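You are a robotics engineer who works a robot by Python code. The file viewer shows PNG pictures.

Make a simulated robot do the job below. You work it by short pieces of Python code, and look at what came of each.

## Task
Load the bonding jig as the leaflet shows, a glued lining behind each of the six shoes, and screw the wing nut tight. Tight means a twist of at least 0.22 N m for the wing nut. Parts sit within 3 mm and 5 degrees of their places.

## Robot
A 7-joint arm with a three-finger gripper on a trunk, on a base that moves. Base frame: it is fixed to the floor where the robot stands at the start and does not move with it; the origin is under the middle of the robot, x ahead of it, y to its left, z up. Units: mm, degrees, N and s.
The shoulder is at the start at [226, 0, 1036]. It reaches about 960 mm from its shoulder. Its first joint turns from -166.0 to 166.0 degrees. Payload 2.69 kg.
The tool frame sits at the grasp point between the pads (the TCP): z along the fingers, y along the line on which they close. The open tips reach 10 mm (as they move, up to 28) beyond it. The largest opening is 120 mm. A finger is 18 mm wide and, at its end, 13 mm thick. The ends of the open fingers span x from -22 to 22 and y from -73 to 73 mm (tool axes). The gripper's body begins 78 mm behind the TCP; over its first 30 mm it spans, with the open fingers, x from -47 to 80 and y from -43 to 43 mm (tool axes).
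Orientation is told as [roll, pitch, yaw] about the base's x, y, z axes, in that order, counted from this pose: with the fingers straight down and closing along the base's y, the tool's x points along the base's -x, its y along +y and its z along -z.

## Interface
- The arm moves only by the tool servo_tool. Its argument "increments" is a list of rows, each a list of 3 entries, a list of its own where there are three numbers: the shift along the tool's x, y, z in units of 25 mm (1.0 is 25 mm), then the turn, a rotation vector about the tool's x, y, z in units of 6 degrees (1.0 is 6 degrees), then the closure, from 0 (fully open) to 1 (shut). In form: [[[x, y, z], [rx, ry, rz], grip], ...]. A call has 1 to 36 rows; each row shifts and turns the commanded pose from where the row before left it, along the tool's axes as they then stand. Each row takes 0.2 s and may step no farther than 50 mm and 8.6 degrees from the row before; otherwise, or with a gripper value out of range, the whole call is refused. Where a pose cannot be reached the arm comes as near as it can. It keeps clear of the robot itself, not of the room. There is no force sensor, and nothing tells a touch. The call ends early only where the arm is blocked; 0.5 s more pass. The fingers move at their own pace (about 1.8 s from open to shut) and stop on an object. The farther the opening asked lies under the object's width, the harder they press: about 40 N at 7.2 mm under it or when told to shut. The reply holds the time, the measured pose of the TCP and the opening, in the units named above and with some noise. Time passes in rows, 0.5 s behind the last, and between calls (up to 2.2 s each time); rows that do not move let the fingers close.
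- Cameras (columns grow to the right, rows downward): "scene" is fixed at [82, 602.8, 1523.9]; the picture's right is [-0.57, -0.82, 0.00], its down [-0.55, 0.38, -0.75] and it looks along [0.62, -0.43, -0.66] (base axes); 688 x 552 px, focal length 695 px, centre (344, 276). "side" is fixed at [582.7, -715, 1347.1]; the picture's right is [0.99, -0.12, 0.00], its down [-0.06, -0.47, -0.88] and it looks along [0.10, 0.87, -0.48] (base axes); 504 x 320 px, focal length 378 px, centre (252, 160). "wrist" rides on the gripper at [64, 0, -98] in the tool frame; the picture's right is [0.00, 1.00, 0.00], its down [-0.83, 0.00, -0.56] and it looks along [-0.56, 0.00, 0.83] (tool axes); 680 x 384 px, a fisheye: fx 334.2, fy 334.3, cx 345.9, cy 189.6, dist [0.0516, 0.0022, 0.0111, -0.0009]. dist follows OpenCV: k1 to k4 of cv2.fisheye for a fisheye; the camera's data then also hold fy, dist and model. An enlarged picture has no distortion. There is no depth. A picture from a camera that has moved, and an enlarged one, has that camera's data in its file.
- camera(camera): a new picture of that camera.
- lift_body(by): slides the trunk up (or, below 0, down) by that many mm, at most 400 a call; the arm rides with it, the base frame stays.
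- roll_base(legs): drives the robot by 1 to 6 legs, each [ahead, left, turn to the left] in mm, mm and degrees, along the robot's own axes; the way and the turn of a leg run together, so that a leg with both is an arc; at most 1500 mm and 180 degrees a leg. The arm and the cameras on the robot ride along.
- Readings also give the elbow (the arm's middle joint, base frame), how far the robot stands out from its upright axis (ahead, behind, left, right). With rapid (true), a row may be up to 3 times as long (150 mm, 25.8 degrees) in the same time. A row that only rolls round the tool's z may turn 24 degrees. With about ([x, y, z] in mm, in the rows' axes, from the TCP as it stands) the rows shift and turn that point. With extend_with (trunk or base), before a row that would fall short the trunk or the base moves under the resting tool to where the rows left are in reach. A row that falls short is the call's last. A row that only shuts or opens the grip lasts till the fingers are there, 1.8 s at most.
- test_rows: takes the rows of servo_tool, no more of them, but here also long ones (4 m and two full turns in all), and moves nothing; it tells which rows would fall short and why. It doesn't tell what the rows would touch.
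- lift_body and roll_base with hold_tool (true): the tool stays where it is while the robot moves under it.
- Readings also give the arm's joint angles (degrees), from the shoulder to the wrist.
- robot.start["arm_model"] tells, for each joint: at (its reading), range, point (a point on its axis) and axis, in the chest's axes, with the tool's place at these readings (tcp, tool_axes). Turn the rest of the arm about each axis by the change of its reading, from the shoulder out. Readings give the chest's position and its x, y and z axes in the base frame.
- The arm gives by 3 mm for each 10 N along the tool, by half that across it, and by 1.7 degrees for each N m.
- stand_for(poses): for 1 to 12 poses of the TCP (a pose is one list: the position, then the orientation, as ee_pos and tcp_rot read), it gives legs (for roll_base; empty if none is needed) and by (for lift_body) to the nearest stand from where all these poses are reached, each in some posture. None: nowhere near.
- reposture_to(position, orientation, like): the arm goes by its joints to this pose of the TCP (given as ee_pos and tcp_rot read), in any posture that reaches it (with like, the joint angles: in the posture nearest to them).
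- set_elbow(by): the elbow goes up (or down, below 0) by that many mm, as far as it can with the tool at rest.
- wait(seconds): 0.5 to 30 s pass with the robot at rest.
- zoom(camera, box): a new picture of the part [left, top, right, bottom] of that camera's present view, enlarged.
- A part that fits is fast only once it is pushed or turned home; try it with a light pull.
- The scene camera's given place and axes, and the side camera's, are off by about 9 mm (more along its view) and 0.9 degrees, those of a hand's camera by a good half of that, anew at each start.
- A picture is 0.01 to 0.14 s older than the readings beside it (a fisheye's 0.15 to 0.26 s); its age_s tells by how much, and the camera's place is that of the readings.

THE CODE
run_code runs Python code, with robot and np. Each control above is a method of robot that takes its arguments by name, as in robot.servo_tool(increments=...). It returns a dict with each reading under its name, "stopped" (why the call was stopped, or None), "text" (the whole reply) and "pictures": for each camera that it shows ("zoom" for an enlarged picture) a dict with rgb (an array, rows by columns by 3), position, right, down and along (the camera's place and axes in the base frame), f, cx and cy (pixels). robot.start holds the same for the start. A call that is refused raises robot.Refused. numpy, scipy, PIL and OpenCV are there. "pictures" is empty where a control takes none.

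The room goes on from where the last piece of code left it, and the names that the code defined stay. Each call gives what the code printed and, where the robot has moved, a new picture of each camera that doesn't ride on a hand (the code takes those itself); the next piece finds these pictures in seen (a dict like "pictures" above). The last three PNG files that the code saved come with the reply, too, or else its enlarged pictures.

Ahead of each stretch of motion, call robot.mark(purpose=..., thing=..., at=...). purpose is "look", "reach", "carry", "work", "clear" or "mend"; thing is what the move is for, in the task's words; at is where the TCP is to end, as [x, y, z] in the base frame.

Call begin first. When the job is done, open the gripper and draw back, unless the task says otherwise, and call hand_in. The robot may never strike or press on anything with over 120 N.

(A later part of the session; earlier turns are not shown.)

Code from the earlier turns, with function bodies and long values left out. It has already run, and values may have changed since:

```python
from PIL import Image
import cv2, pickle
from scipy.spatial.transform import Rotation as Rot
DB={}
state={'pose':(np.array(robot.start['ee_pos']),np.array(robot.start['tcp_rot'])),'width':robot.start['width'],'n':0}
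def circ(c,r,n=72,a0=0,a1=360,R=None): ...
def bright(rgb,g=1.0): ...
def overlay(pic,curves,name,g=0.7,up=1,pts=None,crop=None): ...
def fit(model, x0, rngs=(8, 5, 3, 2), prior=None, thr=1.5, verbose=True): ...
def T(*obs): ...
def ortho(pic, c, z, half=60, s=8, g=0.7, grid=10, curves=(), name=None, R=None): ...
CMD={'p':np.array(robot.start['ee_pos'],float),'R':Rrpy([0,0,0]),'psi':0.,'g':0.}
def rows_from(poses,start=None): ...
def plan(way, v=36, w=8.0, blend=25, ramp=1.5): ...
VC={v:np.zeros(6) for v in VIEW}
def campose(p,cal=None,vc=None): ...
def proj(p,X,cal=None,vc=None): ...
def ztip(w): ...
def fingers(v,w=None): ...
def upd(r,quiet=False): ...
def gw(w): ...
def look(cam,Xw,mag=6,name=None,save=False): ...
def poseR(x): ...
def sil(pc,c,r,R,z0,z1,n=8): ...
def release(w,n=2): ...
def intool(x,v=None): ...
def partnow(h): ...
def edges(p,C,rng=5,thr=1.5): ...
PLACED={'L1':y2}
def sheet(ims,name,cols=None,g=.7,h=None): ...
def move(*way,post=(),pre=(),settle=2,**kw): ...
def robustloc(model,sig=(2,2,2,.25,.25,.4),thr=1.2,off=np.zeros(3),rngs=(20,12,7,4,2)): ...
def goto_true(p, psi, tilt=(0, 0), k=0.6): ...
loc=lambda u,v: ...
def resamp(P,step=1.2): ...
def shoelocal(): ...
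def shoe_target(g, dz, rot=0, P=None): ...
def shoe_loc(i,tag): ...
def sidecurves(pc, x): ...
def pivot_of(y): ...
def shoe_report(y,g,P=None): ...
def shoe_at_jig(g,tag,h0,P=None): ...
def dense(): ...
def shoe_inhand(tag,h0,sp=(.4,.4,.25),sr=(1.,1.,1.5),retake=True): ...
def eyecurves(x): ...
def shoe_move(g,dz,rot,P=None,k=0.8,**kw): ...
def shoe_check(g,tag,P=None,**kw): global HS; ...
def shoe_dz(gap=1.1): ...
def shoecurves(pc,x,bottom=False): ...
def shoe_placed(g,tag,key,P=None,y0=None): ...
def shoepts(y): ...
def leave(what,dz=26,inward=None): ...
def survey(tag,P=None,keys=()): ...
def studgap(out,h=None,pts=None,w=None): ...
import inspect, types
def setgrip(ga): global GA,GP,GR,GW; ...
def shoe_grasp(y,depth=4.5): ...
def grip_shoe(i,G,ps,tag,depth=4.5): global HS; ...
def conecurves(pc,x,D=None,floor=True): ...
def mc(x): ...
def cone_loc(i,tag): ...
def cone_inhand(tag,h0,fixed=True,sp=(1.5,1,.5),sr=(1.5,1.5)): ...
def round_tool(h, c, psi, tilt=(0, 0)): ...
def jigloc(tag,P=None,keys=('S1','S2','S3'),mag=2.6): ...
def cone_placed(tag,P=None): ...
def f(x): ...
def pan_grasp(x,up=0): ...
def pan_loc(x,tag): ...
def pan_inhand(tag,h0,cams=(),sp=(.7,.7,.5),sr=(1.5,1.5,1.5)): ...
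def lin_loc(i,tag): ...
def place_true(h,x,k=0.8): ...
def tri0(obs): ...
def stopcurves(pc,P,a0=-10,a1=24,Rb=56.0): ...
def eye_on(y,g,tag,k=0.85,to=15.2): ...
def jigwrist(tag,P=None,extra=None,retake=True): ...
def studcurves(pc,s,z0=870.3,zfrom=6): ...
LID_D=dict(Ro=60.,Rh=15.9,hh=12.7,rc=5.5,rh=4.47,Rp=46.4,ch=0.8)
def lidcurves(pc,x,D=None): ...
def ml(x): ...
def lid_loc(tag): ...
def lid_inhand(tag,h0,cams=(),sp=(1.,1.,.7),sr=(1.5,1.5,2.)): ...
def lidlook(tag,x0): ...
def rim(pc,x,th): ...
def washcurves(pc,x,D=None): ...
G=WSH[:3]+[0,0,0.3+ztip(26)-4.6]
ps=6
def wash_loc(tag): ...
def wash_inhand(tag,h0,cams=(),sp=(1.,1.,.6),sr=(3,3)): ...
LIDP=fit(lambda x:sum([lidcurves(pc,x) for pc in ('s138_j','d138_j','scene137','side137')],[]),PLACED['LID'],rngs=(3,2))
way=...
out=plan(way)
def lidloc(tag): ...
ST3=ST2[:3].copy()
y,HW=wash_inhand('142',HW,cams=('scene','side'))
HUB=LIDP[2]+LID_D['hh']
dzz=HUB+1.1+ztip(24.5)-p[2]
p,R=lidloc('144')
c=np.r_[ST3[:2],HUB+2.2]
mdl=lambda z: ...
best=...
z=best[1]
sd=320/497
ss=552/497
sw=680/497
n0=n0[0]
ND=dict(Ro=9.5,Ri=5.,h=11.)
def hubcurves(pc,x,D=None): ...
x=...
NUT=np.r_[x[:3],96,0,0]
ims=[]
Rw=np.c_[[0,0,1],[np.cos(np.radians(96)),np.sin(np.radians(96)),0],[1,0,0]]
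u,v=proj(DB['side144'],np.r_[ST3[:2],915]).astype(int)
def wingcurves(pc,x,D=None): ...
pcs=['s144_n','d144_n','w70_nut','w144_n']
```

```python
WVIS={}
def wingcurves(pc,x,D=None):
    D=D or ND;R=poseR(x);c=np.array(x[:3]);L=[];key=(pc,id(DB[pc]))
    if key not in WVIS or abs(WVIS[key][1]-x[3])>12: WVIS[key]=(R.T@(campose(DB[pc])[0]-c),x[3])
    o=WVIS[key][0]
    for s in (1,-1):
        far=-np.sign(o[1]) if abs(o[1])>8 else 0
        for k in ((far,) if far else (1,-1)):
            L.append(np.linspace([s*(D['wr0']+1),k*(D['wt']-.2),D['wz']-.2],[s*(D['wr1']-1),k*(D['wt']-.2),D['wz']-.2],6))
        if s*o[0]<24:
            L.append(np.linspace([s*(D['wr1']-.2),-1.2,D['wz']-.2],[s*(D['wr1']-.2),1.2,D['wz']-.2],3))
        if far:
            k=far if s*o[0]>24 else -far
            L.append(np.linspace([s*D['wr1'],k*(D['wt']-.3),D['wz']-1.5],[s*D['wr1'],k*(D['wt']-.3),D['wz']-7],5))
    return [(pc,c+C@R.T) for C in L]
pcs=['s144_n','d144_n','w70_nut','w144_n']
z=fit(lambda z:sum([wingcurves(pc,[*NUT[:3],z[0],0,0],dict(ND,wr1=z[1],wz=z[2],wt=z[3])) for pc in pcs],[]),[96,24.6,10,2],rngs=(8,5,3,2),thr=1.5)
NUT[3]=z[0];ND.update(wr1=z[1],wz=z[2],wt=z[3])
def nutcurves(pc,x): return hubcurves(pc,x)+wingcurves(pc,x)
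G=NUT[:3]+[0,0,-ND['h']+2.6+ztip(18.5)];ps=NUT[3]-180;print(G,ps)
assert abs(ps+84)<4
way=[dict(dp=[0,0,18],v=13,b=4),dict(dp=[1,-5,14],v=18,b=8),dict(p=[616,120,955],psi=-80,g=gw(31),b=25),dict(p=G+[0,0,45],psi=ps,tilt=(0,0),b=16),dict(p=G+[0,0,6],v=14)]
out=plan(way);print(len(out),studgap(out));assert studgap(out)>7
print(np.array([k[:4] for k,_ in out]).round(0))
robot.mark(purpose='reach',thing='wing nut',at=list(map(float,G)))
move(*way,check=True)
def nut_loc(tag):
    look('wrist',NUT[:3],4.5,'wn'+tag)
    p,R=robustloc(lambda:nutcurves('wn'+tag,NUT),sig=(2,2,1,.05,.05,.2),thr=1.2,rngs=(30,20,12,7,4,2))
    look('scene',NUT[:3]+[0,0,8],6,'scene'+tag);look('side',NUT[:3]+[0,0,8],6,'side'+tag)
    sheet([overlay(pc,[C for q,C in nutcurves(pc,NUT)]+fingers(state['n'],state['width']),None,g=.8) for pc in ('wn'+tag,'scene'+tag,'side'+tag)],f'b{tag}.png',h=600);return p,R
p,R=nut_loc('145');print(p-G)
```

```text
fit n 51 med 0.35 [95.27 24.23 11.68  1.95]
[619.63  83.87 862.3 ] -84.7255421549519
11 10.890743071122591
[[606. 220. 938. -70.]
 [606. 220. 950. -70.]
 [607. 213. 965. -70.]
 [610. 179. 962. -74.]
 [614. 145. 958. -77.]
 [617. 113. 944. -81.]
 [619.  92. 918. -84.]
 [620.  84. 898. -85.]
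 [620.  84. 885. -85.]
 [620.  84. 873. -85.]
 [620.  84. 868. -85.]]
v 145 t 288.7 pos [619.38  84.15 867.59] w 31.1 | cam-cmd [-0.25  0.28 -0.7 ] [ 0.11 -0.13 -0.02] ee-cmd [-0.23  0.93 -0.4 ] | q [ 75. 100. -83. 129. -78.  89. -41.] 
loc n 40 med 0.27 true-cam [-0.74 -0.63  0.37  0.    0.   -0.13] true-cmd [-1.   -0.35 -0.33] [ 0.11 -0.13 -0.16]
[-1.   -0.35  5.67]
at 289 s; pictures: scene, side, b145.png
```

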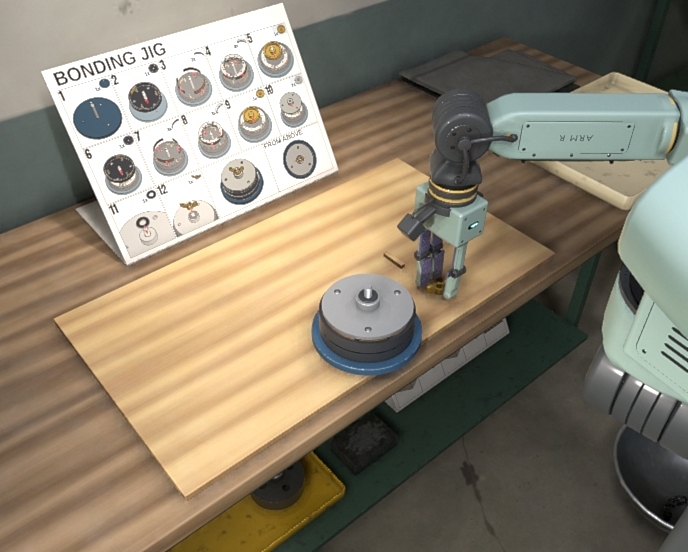

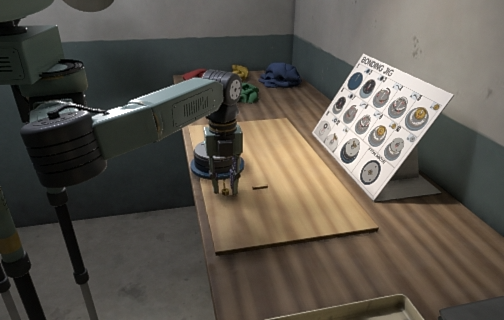

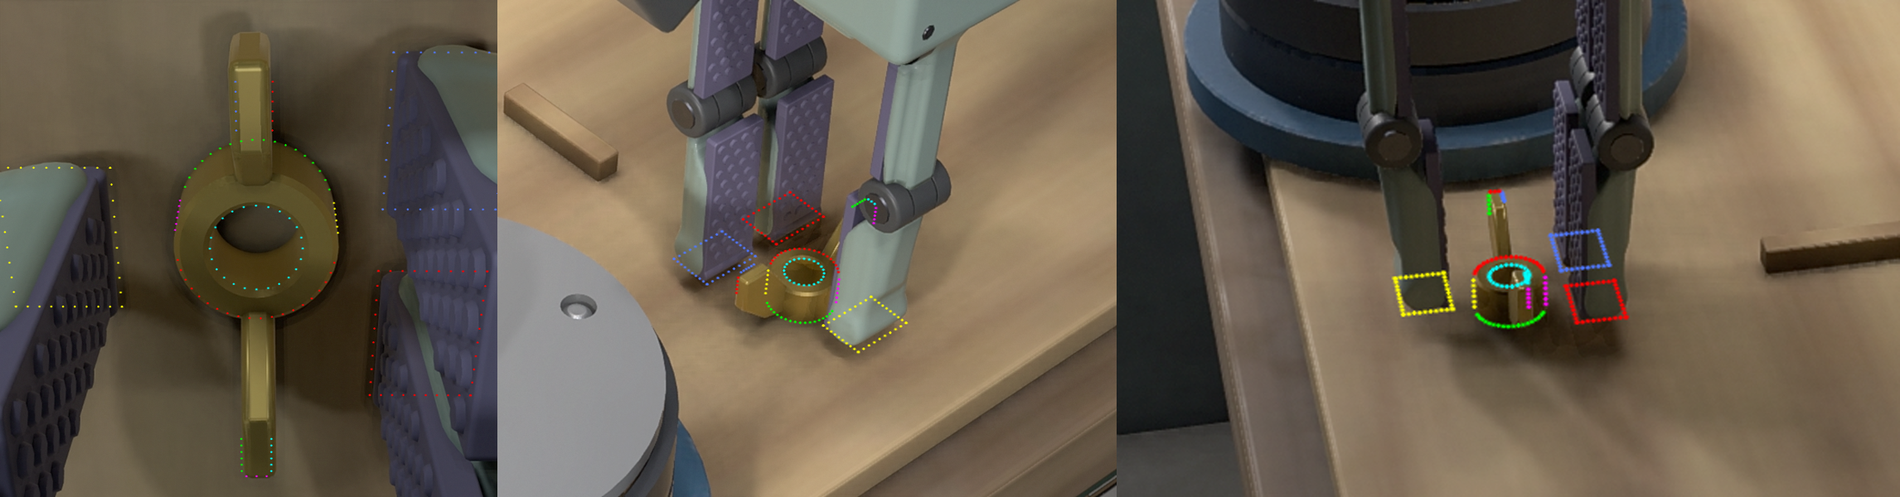

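```python
NUT[3]=96.2;ND.update(wz=11.2,wr1=24.6);ps=-83.8
move(goto_true(G+[-0.3,0,0],ps,k=0.7),v=4)
p,R=nut_loc('146');print(p-G)
assert np.abs((p-G)[:2]).max()<1.6 and -1.8<(p-G)[2]<1.5
h=intool(NUT);HN=(np.r_[h[0][0]*.5,0.5,h[0][2]],h[1])
move(pre=[gw(8)]*2);print(state['width']);assert 15<state['width']<20
VC[state['n']]=VC[146].copy()
def nut_inhand(tag,h0,cams=(),sp=(1.,1.,.6),sr=(2,2,5),show=True):
    y=partnow(h0);v=state['n'];pcs=['wn'+tag];look('wrist',y[:3],4.5,'wn'+tag)
    for c in cams: look(c,y[:3]-[0,0,8],6,c+tag);pcs.append(c+tag)
    def pri(y_):
        h=intool(y_,v);return np.r_[(h[0]-h0[0])/sp,np.degrees(Rot.from_matrix(h[1]@h0[1].T).as_rotvec())/sr]
    mdl=lambda y:sum([nutcurves(pc,y) for pc in pcs],[]);best=None
    for dy in (0,-4,4):
      for rg in ((20,12,6,3,2),(8,4,2)):
        y2=fit(mdl,y+[0,0,0,dy,0,0],rngs=rg,thr=1.2,prior=pri,verbose=False);sc=sum(len(edges(DB[pc],C,1.5,1.2)[0]) for pc,C in mdl(y2))
        if best is None or sc>best[0]: best=(sc,y2)
    y2=best[1];h=intool(y2,v);print('score',best[0],'in tool',h[0],'axis',np.degrees(h[1][:2,2]),'wing angle',np.round(np.degrees(np.arctan2(h[1][1,0],h[1][0,0])),1))
    if show: sheet([overlay(pc,[C for q,C in nutcurves(pc,y2)],None,g=.8) for pc in pcs],f'a{tag}.png',h=650)
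    return y2,h
y,HN=nut_inhand('147',HN,cams=('scene','side'));print(y-NUT)
```

```text
v 146 t 289.8 pos [619.88  83.6  861.95] w 31.1 | cam-cmd [-0.15 -0.51 -0.58] [ 0.02 -0.03  0.05] ee-cmd [ 0.17  0.38 -0.63] | q [ 75. 100. -84. 129. -79.  89. -42.] 
loc n 40 med 0.2 true-cam [-0.5  -0.43 -1.1   0.   -0.01  0.27] true-cmd [-0.65 -0.94 -1.67] [ 0.02 -0.04  0.32]
[-0.25 -0.7  -1.44]
v 147 t 291.0 pos [619.88  83.71 861.94] w 17.2 | cam-cmd [-0.15 -0.4  -0.58] [ 0.03 -0.03  0.05] ee-cmd [ 0.17  0.38 -0.63] | q [ 75. 100. -84. 129. -79.  89. -42.] 
17.2
Traceback (most recent call last):
  File "code175", line 21, in <module>
    y,HN=nut_inhand('147',HN,cams=('scene','side'));print(y-NUT)
         ~~~~~~~~~~^^^^^^^^^^^^^^^^^^^^^^^^^^^^^^^^
  File "code175", line 16, in nut_inhand
    y2=fit(mdl,y+[0,0,0,dy,0,0],rngs=rg,thr=1.2,prior=pri,verbose=False);sc=sum(len(edges(DB[pc],C,1.5,1.2)[0]) for pc,C in mdl(y2))
  File "code12", line 53, in fit
    s=least_squares(f,x,loss='cauchy',f_scale=max(0.5,rng/5)); x=s.x
  File "code12", line 50, in f
    r=[((proj(DB[pc],C[e[0]])-e[1])*e[2]).sum(1) for (pc,C),e in zip(model(x),E) if len(e[0])]
                     ~^^^^^^
IndexError: index 5 is out of bounds for axis 0 with size 5
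at 291 s; pictures: scene, side, b146.png
```

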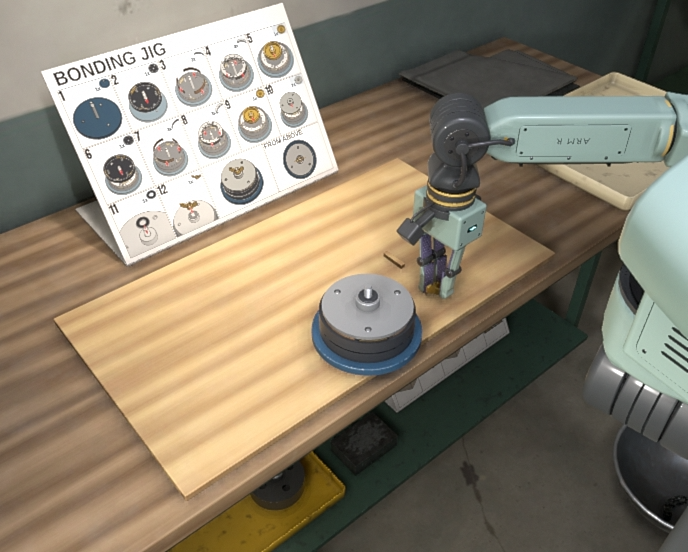

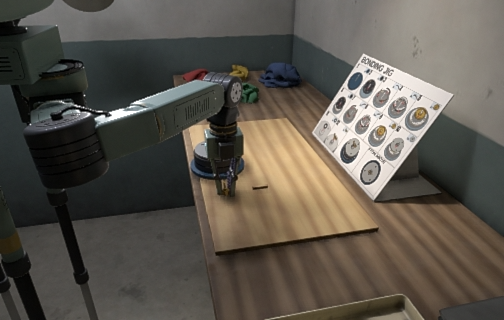

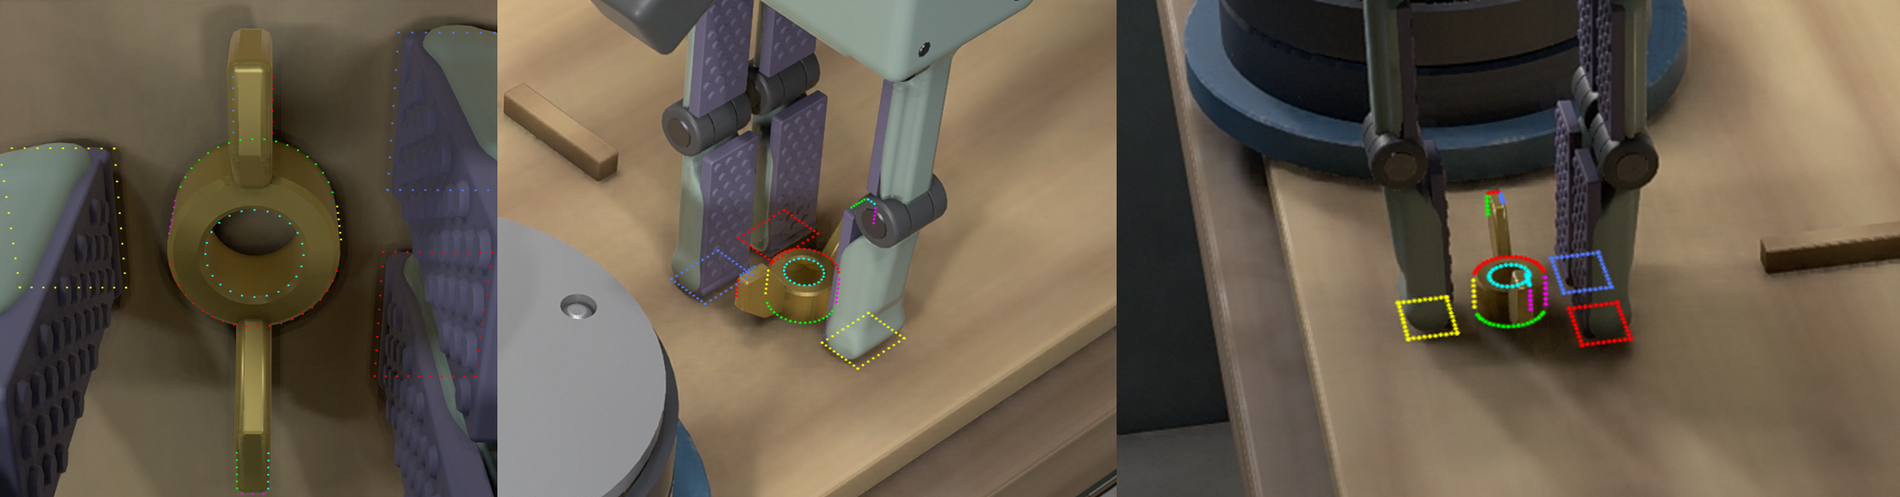

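```python
def wingcurves(pc,x,D=None):
    D=D or ND;R=poseR(x);c=np.array(x[:3]);L=[]
    if 'wo' not in DB[pc]: DB[pc]['wo']=R.T@(campose(DB[pc])[0]-c)
    o=DB[pc]['wo']
    for s in (1,-1):
        far=-np.sign(o[1]) if abs(o[1])>12 else 0
        for k in ((far,) if far else (1,-1)):
            L.append(np.linspace([s*(D['wr0']+1),k*(D['wt']-.1),D['wz']-.4],[s*(D['wr1']-1),k*(D['wt']-.1),D['wz']-.4],6))
            if not far: L.append(np.linspace([s*11.5,k*(D['wt']-.05),2],[s*16.5,k*(D['wt']-.05),D['wz']-2.5],5))
        if s*o[0]<24:
            L.append(np.linspace([s*(D['wr1']-.2),-1.2,D['wz']-.2],[s*(D['wr1']-.2),1.2,D['wz']-.2],3))
        if far:
            k=far if s*o[0]>24 else -far
            L.append(np.linspace([s*D['wr1'],k*(D['wt']-.3),D['wz']-1.5],[s*D['wr1'],k*(D['wt']-.3),D['wz']-7],5))
    return [(pc,c+C@R.T) for C in L]
y,HN=nut_inhand('147',HN,cams=('scene','side'));print(y-NUT)
for rows,kw in (([[[0,0,0],[0,0,3.9],0.93]]*3,{}),([[[0,0,0.004],[0,0,3.9],0.93]]*3,{})):
    try: print(robot.test_rows(increments=rows,**kw)['text'])
    except Exception as e: print('refused',e)
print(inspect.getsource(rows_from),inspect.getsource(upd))
```

```text
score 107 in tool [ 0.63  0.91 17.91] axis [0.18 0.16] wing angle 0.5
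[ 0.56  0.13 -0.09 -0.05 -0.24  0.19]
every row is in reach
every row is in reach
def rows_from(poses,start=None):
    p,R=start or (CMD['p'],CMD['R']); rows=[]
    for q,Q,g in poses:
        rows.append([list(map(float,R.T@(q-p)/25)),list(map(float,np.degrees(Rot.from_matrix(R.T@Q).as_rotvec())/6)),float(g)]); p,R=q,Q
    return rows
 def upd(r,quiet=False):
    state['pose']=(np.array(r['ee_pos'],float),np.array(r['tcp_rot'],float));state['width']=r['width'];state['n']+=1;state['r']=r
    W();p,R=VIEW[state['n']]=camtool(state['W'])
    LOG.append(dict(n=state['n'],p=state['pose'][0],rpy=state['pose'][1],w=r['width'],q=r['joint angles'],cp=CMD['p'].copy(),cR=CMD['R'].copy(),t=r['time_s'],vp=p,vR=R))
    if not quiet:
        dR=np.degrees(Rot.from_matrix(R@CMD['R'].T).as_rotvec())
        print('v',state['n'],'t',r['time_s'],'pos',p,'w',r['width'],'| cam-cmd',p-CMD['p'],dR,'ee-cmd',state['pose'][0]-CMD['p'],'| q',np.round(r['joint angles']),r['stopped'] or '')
at 291 s; pictures: scene, side, a147.png
```

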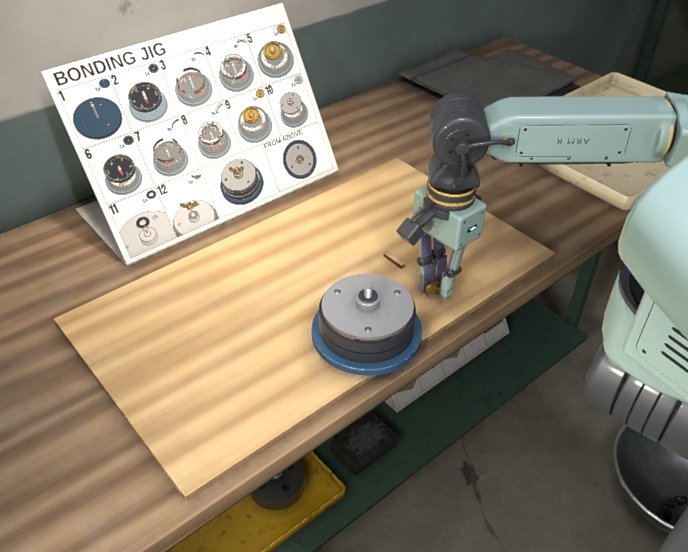

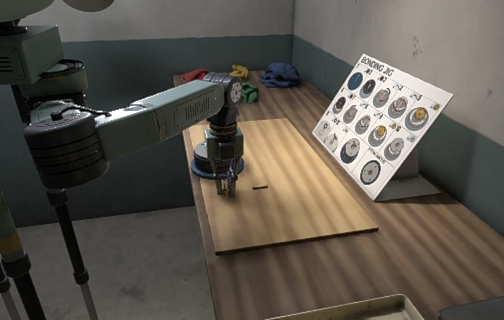

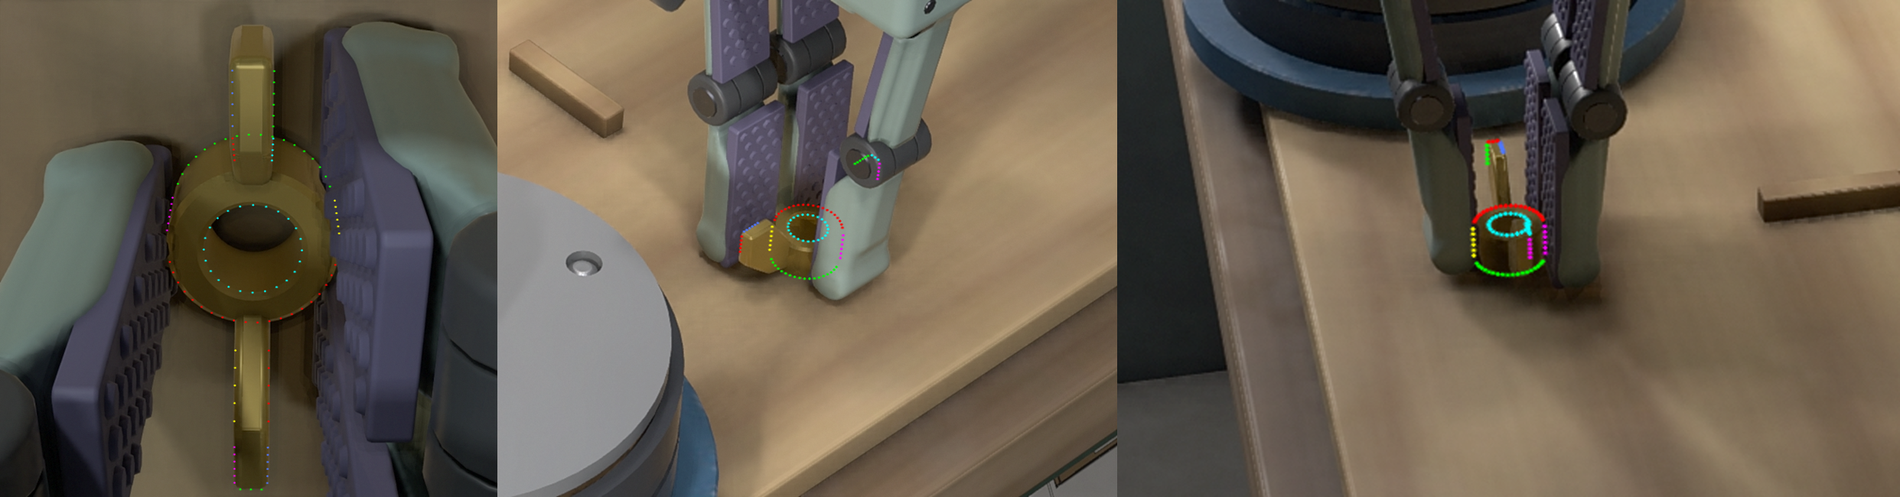

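```python
t=round_tool(HN,[*ST3[:2],ST3[2]+ND['h']+3.0],57);t['p']=t['p']+[0.5,0,0.4];print(t)
way=[dict(dp=[0,0,20],v=13,b=12),dict(p=[616,125,958],psi=-18,b=35),dict(p=t['p']+[0,-8,10],psi=54,tilt=t['tilt'],b=7),dict(p=t['p'],psi=57,v=6)]
out=plan(way);print(np.array([k[:4] for k,_ in out]).round(0))
robot.mark(purpose='carry',thing='wing nut',at=list(map(float,t['p']-[0,0,5])))
move(*way,check=True)
p,R=lidloc('148');y,HN=nut_inhand('148',HN,cams=('scene','side'));print(y[:3]-poseR(y)[:,2]*ND['h']-ST3,y[3:]);print(state['r']['text'])
```

```text
{'p': array([607.42, 222.25, 954.44]), 'psi': 57, 'tilt': array([-0.06,  0.23])}
[[620.  84. 867. -84.]
 [620.  85. 879. -83.]
 [620.  89. 892. -76.]
 [619.  94. 901. -68.]
 [619.  99. 910. -60.]
 [618. 104. 919. -52.]
 [618. 109. 928. -44.]
 [617. 114. 937. -36.]
 [616. 121. 944. -28.]
 [616. 128. 950. -20.]
 [615. 135. 954. -12.]
 [614. 144. 958.  -4.]
 [613. 153. 960.   4.]
 [612. 162. 961.  12.]
 [611. 172. 961.  20.]
 [611. 182. 962.  28.]
 [610. 192. 963.  36.]
 [609. 202. 964.  44.]
 [608. 212. 964.  52.]
 [607. 218. 960.  55.]
 [607. 221. 956.  57.]
 [607. 222. 954.  57.]]
v 148 t 295.9 pos [606.7  220.81 953.99] w 17.2 | cam-cmd [-0.72 -1.44 -0.44] [-0.01 -0.17  0.27] ee-cmd [-0.32  0.15  0.06] | q [  52.   98.  -68.  126.  -70.  102. -159.] 
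loc n 116 med 0.14 true-cam [-0.02  1.92  0.58  0.11 -0.03 -0.23] true-cmd [-0.74  0.48  0.14] [ 0.1  -0.2   0.04]
score 84 in tool [ 0.44  0.87 18.36] axis [ 0.22 -0.65] wing angle 0.1
[-0.12  0.76  3.09] [-123.02    0.58    0.45]
time_s: 295.9
ee_pos: [607.1, 222.4, 954.5]
tcp_rot: [0.1, 0.1, 57.0]
width: 17.2
joint angles: [51.5, 98.3, -68.4, 125.9, -70.1, 102.1, -159.0]
elbow: [501.8, -114.2, 1103.6]
joints allow a turn about the tool's z of: [340.0, -10.0]
trunk travel left (down, up): [-613.0, 0.0]
robot x, y, heading: [32.6, 146.3, -0.1]
stands out: [626.0, 306.0, 306.0, 324.0]
chest position: [156.7, 145.6, 1038.1]
chest axes: [[1.0, -0.0028, 0.0], [0.0028, 1.0, 0.0], [0.0, 0.0, 1.0]]
at 296 s; pictures: scene, side, b148.png, a148.png
```

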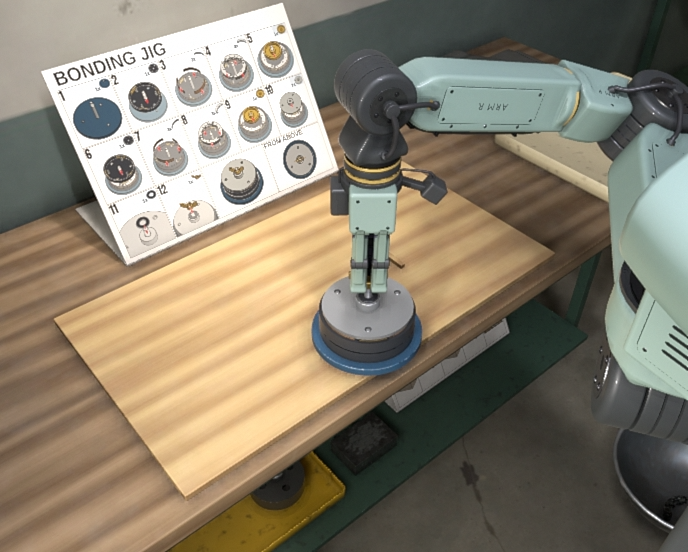

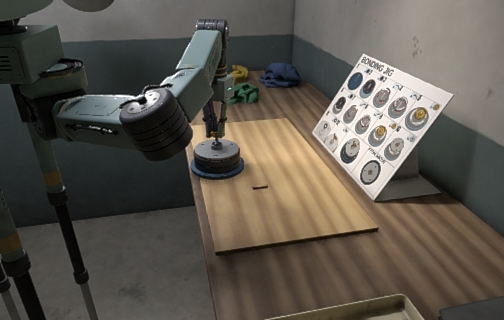

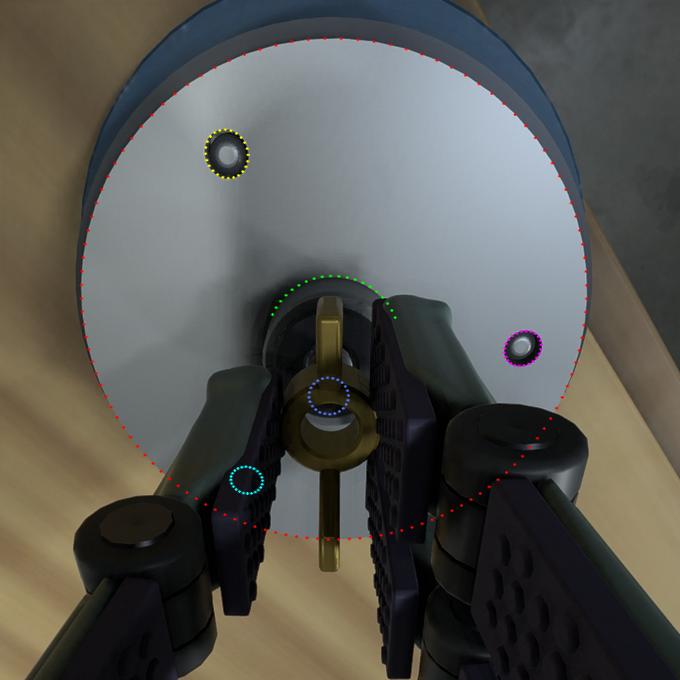

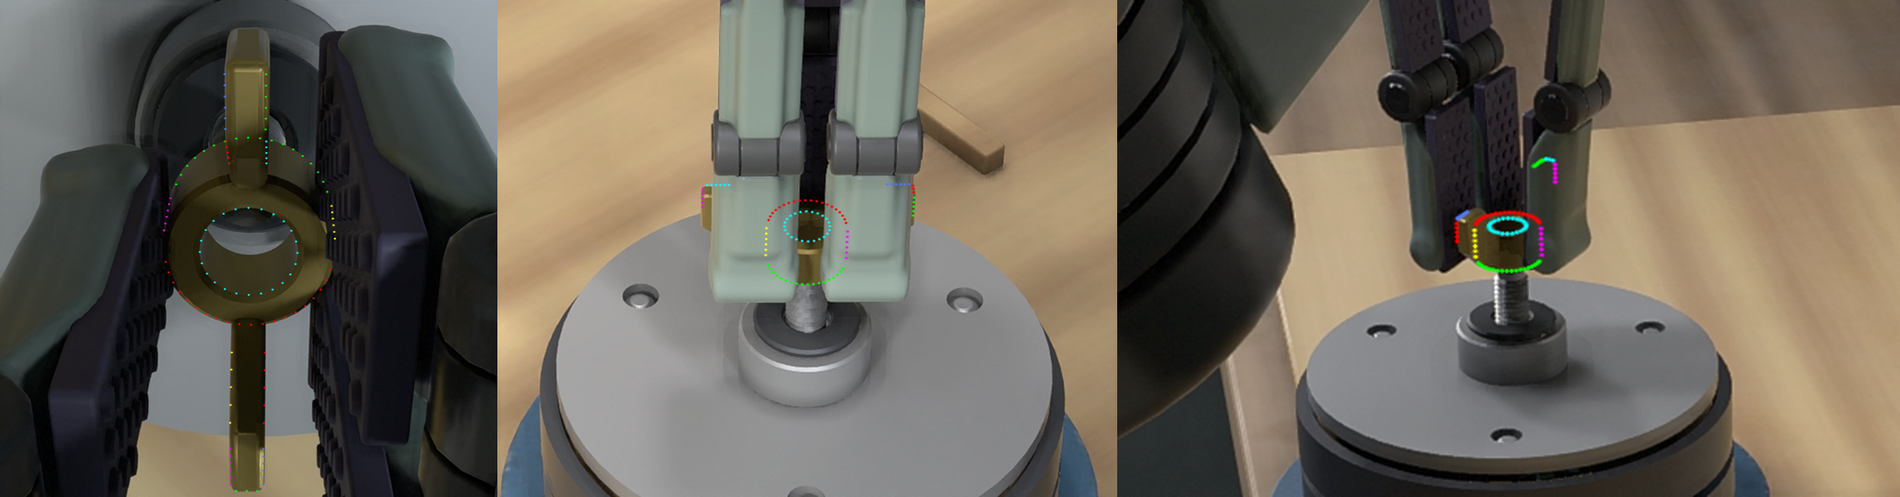

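```python
move(dict(dp=[0.0,-0.55,-1.5],v=1.5,b=.3),dict(dp=[0,0,-3.6],v=1.6))
def nut_check(tag,cams=('scene','side'),**kw):
    global HN
    p,R=lidloc(tag);y,HN=nut_inhand(tag,HN,cams=cams,**kw);b=y[:3]-poseR(y)[:,2]*ND['h']
    print('nut bottom - stud top',b-ST3,'yaw,tilt',y[3:],'above washer',np.round(b[2]-WTOP,2));return p,R,y
WTOP=907.0
p,R,y=nut_check('149')
```

```text
v 149 t 297.4 pos [608.28 221.97 948.8 ] w 17.2 | cam-cmd [ 0.85  0.27 -0.54] [ 0.08 -0.04  0.27] ee-cmd [-0.12  0.2  -0.74] | q [  52.   98.  -69.  126.  -71.  102. -159.] 
loc n 111 med 0.18 true-cam [-0.95  0.09 -0.2   0.06 -0.06 -0.13] true-cmd [-0.1   0.36 -0.74] [ 0.15 -0.1   0.13]
score 79 in tool [ 0.46  0.9  18.27] axis [ 0.07 -0.66] wing angle 0.1
nut bottom - stud top [ 0.41  0.08 -2.8 ] yaw,tilt [-122.95    0.5     0.65] above washer 12.46
at 297 s; pictures: scene, side, b149.png, a149.png
```

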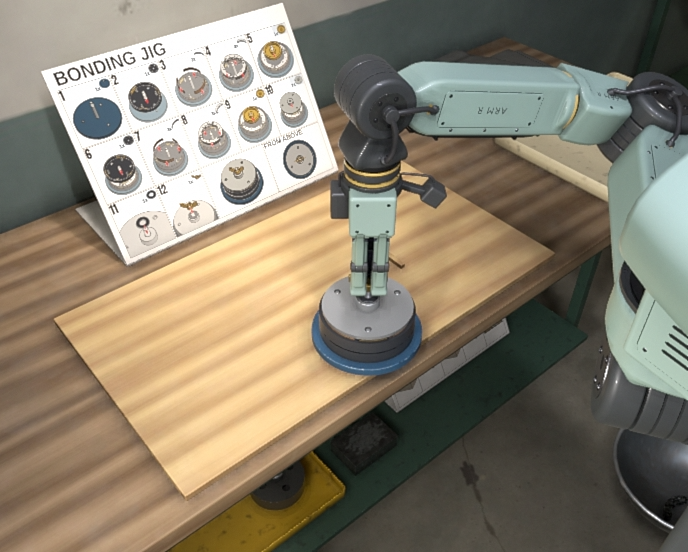

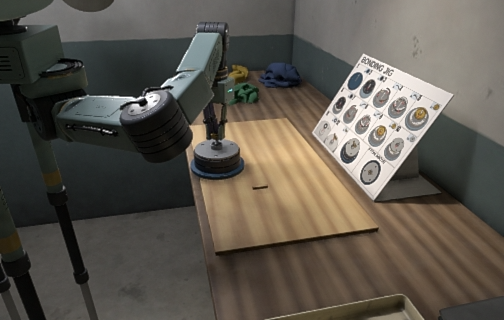

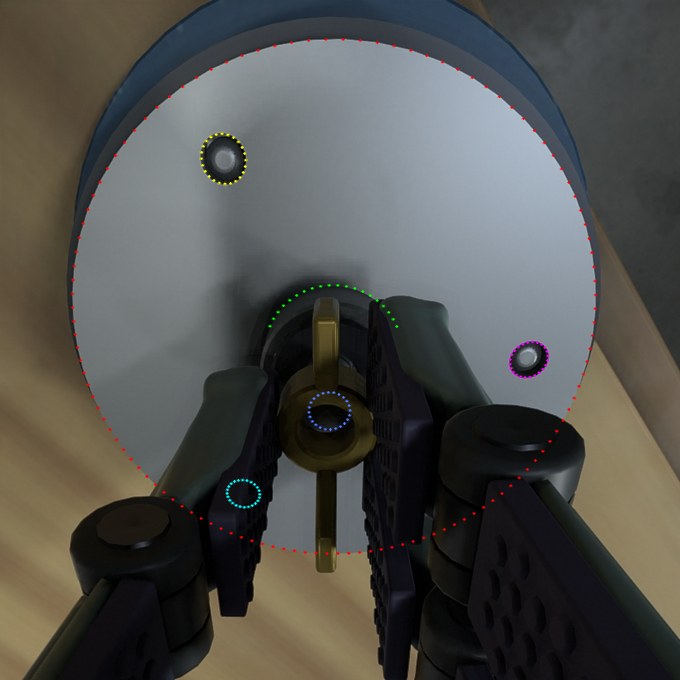

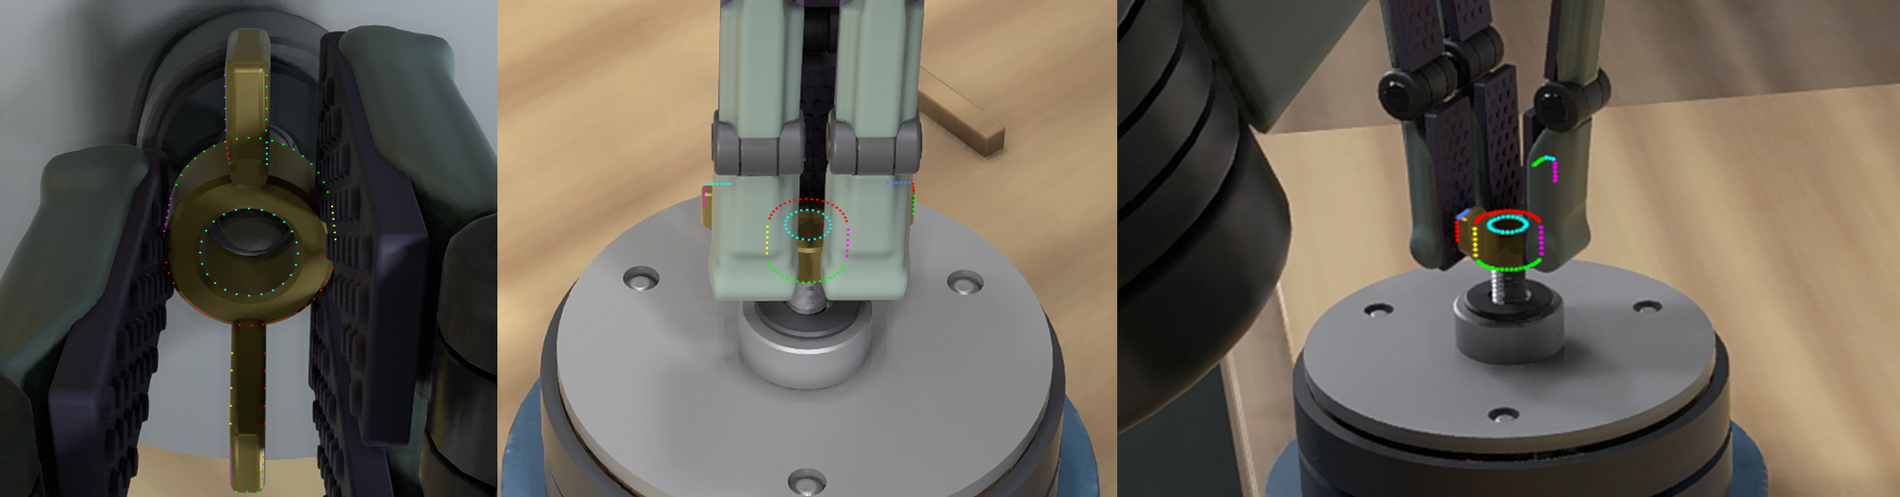

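```python
robot.mark(purpose='work',thing='wing nut screwed onto the stud',at=list(map(float,CMD['p']-[0,0,12])))
move(dict(dp=[-0.3,-0.05,-2.5],v=1))
p,R,y=nut_check('150')
```

```text
v 150 t 298.9 pos [607.88 220.57 945.87] w 17.2 | cam-cmd [ 0.76 -1.09 -0.96] [-0.1  -0.1   0.27] ee-cmd [ 0.38  0.35 -0.54] | q [  52.   98.  -69.  126.  -71.  102. -159.] 
loc n 115 med 0.18 true-cam [-0.55  1.6   0.52  0.13 -0.04 -0.13] true-cmd [ 0.21  0.52 -0.45] [ 0.03 -0.14  0.14]
score 77 in tool [ 0.39  0.88 18.42] axis [-0.67  0.1 ] wing angle 0.5
nut bottom - stud top [ 0.54 -0.01 -5.16] yaw,tilt [-123.36   -0.65    0.37] above washer 10.1
at 299 s; pictures: scene, side, b150.png, a150.png
```

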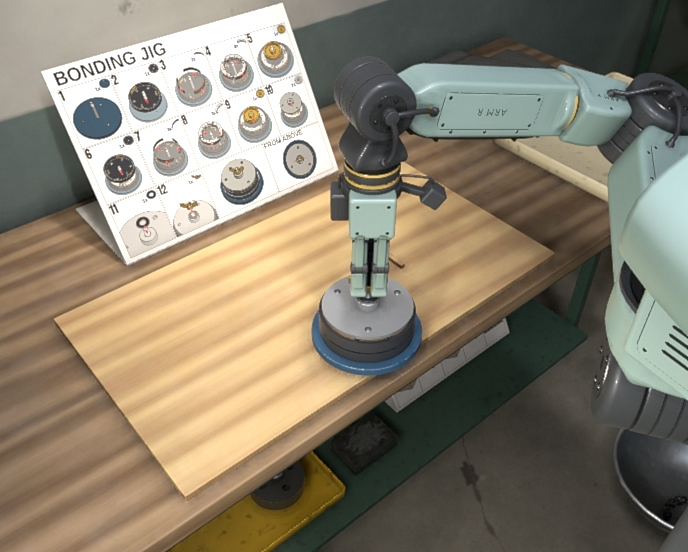

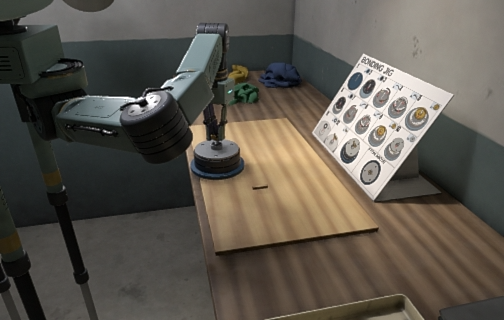

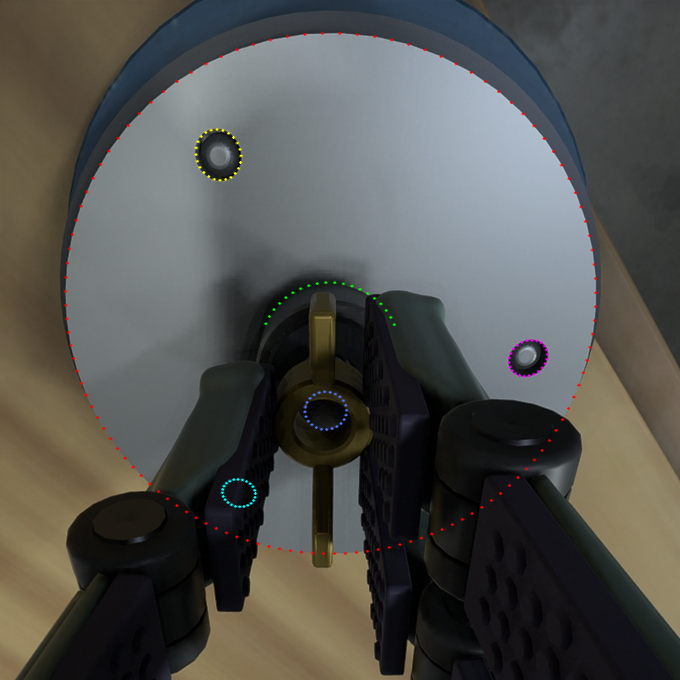

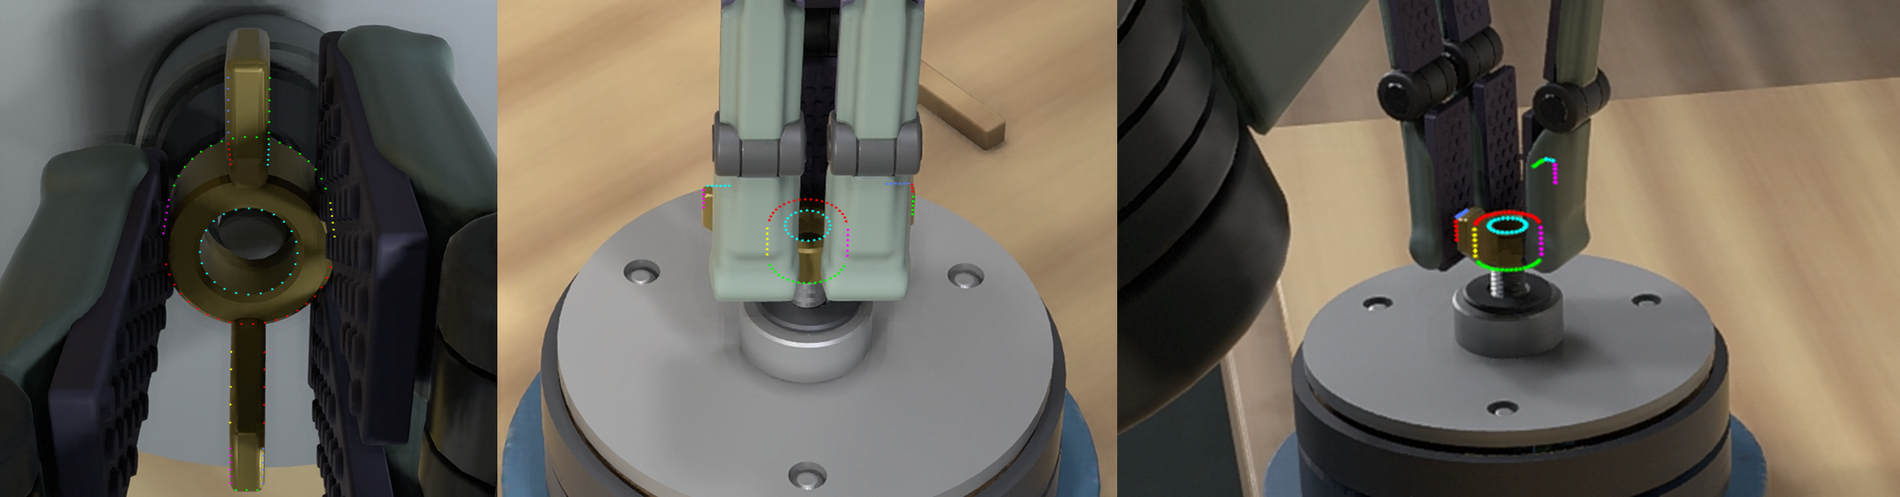

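```python
move(dict(dp=[-0.35,0,-3.5],v=1.2))
p,R,y=nut_check('151')
```

```text
v 151 t 300.4 pos [608.1  221.17 943.47] w 17.2 | cam-cmd [ 1.33 -0.48  0.14] [-0.04 -0.18  0.29] ee-cmd [ 1.33 -1.25 -0.84] | q [  52.   98.  -70.  127.  -72.  101. -159.] 
loc n 109 med 0.18 true-cam [-1.5   0.82 -0.67  0.11 -0.04 -0.14] true-cmd [-0.18  0.35 -0.53] [ 0.07 -0.21  0.15]
score 78 in tool [ 0.37  0.86 18.7 ] axis [-0.31 -0.51] wing angle 0.1
nut bottom - stud top [-0.19 -0.04 -9.03] yaw,tilt [-122.96    0.02    0.61] above washer 6.22
at 300 s; pictures: scene, side, b151.png, a151.png
```

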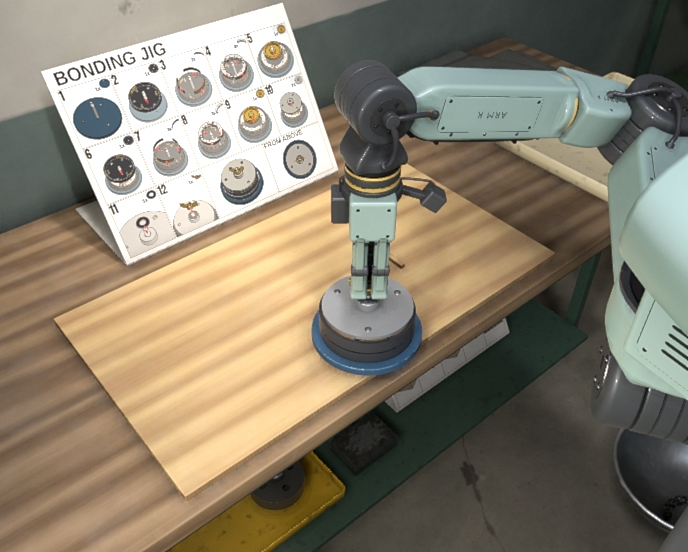

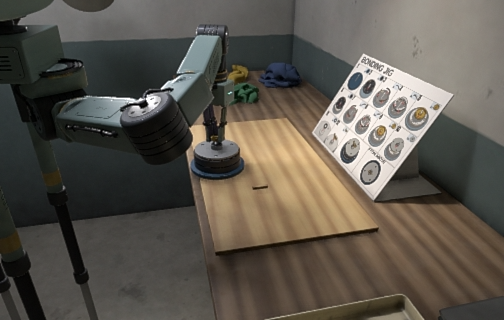

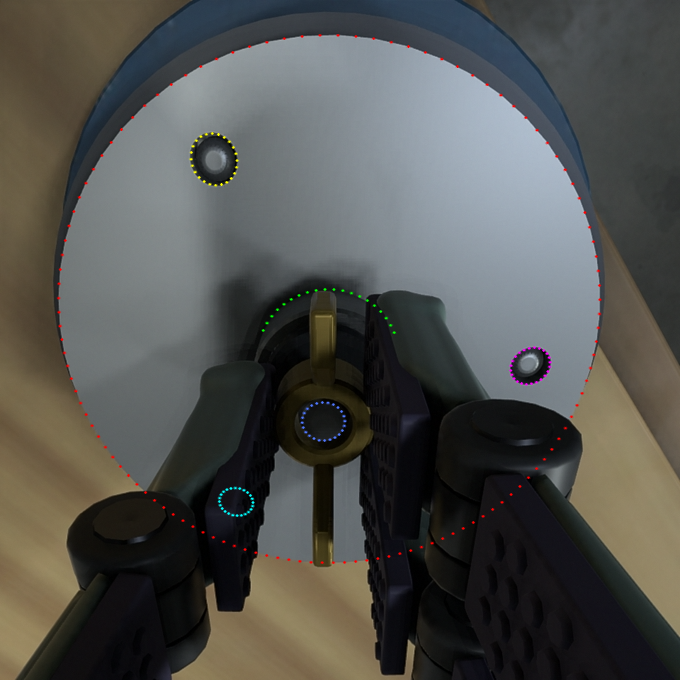

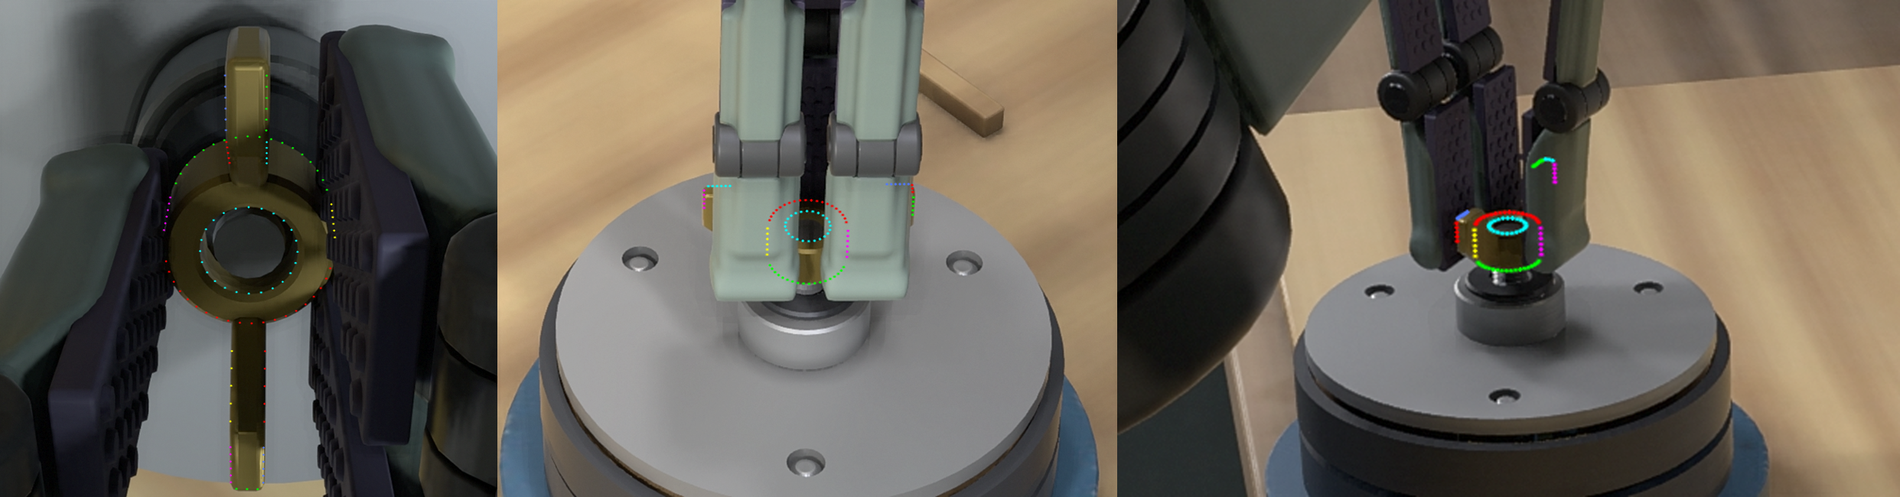

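```python
move(dict(dp=[0.1,0,-4.0],v=1.2))
p,R,y=nut_check('152')
```

```text
v 152 t 301.9 pos [608.16 221.13 943.53] w 17.2 | cam-cmd [ 1.29 -0.52  4.19] [-0.   -0.21  0.29] ee-cmd [ 1.23 -1.25  3.06] | q [  52.   97.  -70.  127.  -72.  101. -159.] 
loc n 109 med 0.17 true-cam [-1.56  0.84 -0.77  0.1  -0.01 -0.14] true-cmd [-0.27  0.32  3.42] [ 0.1  -0.23  0.15]
score 72 in tool [ 0.43  0.85 18.59] axis [ 0.09 -0.54] wing angle 0.1
nut bottom - stud top [-0.17 -0.04 -8.97] yaw,tilt [-122.95    0.4     0.41] above washer 6.28
at 302 s; pictures: scene, side, b152.png, a152.png
```

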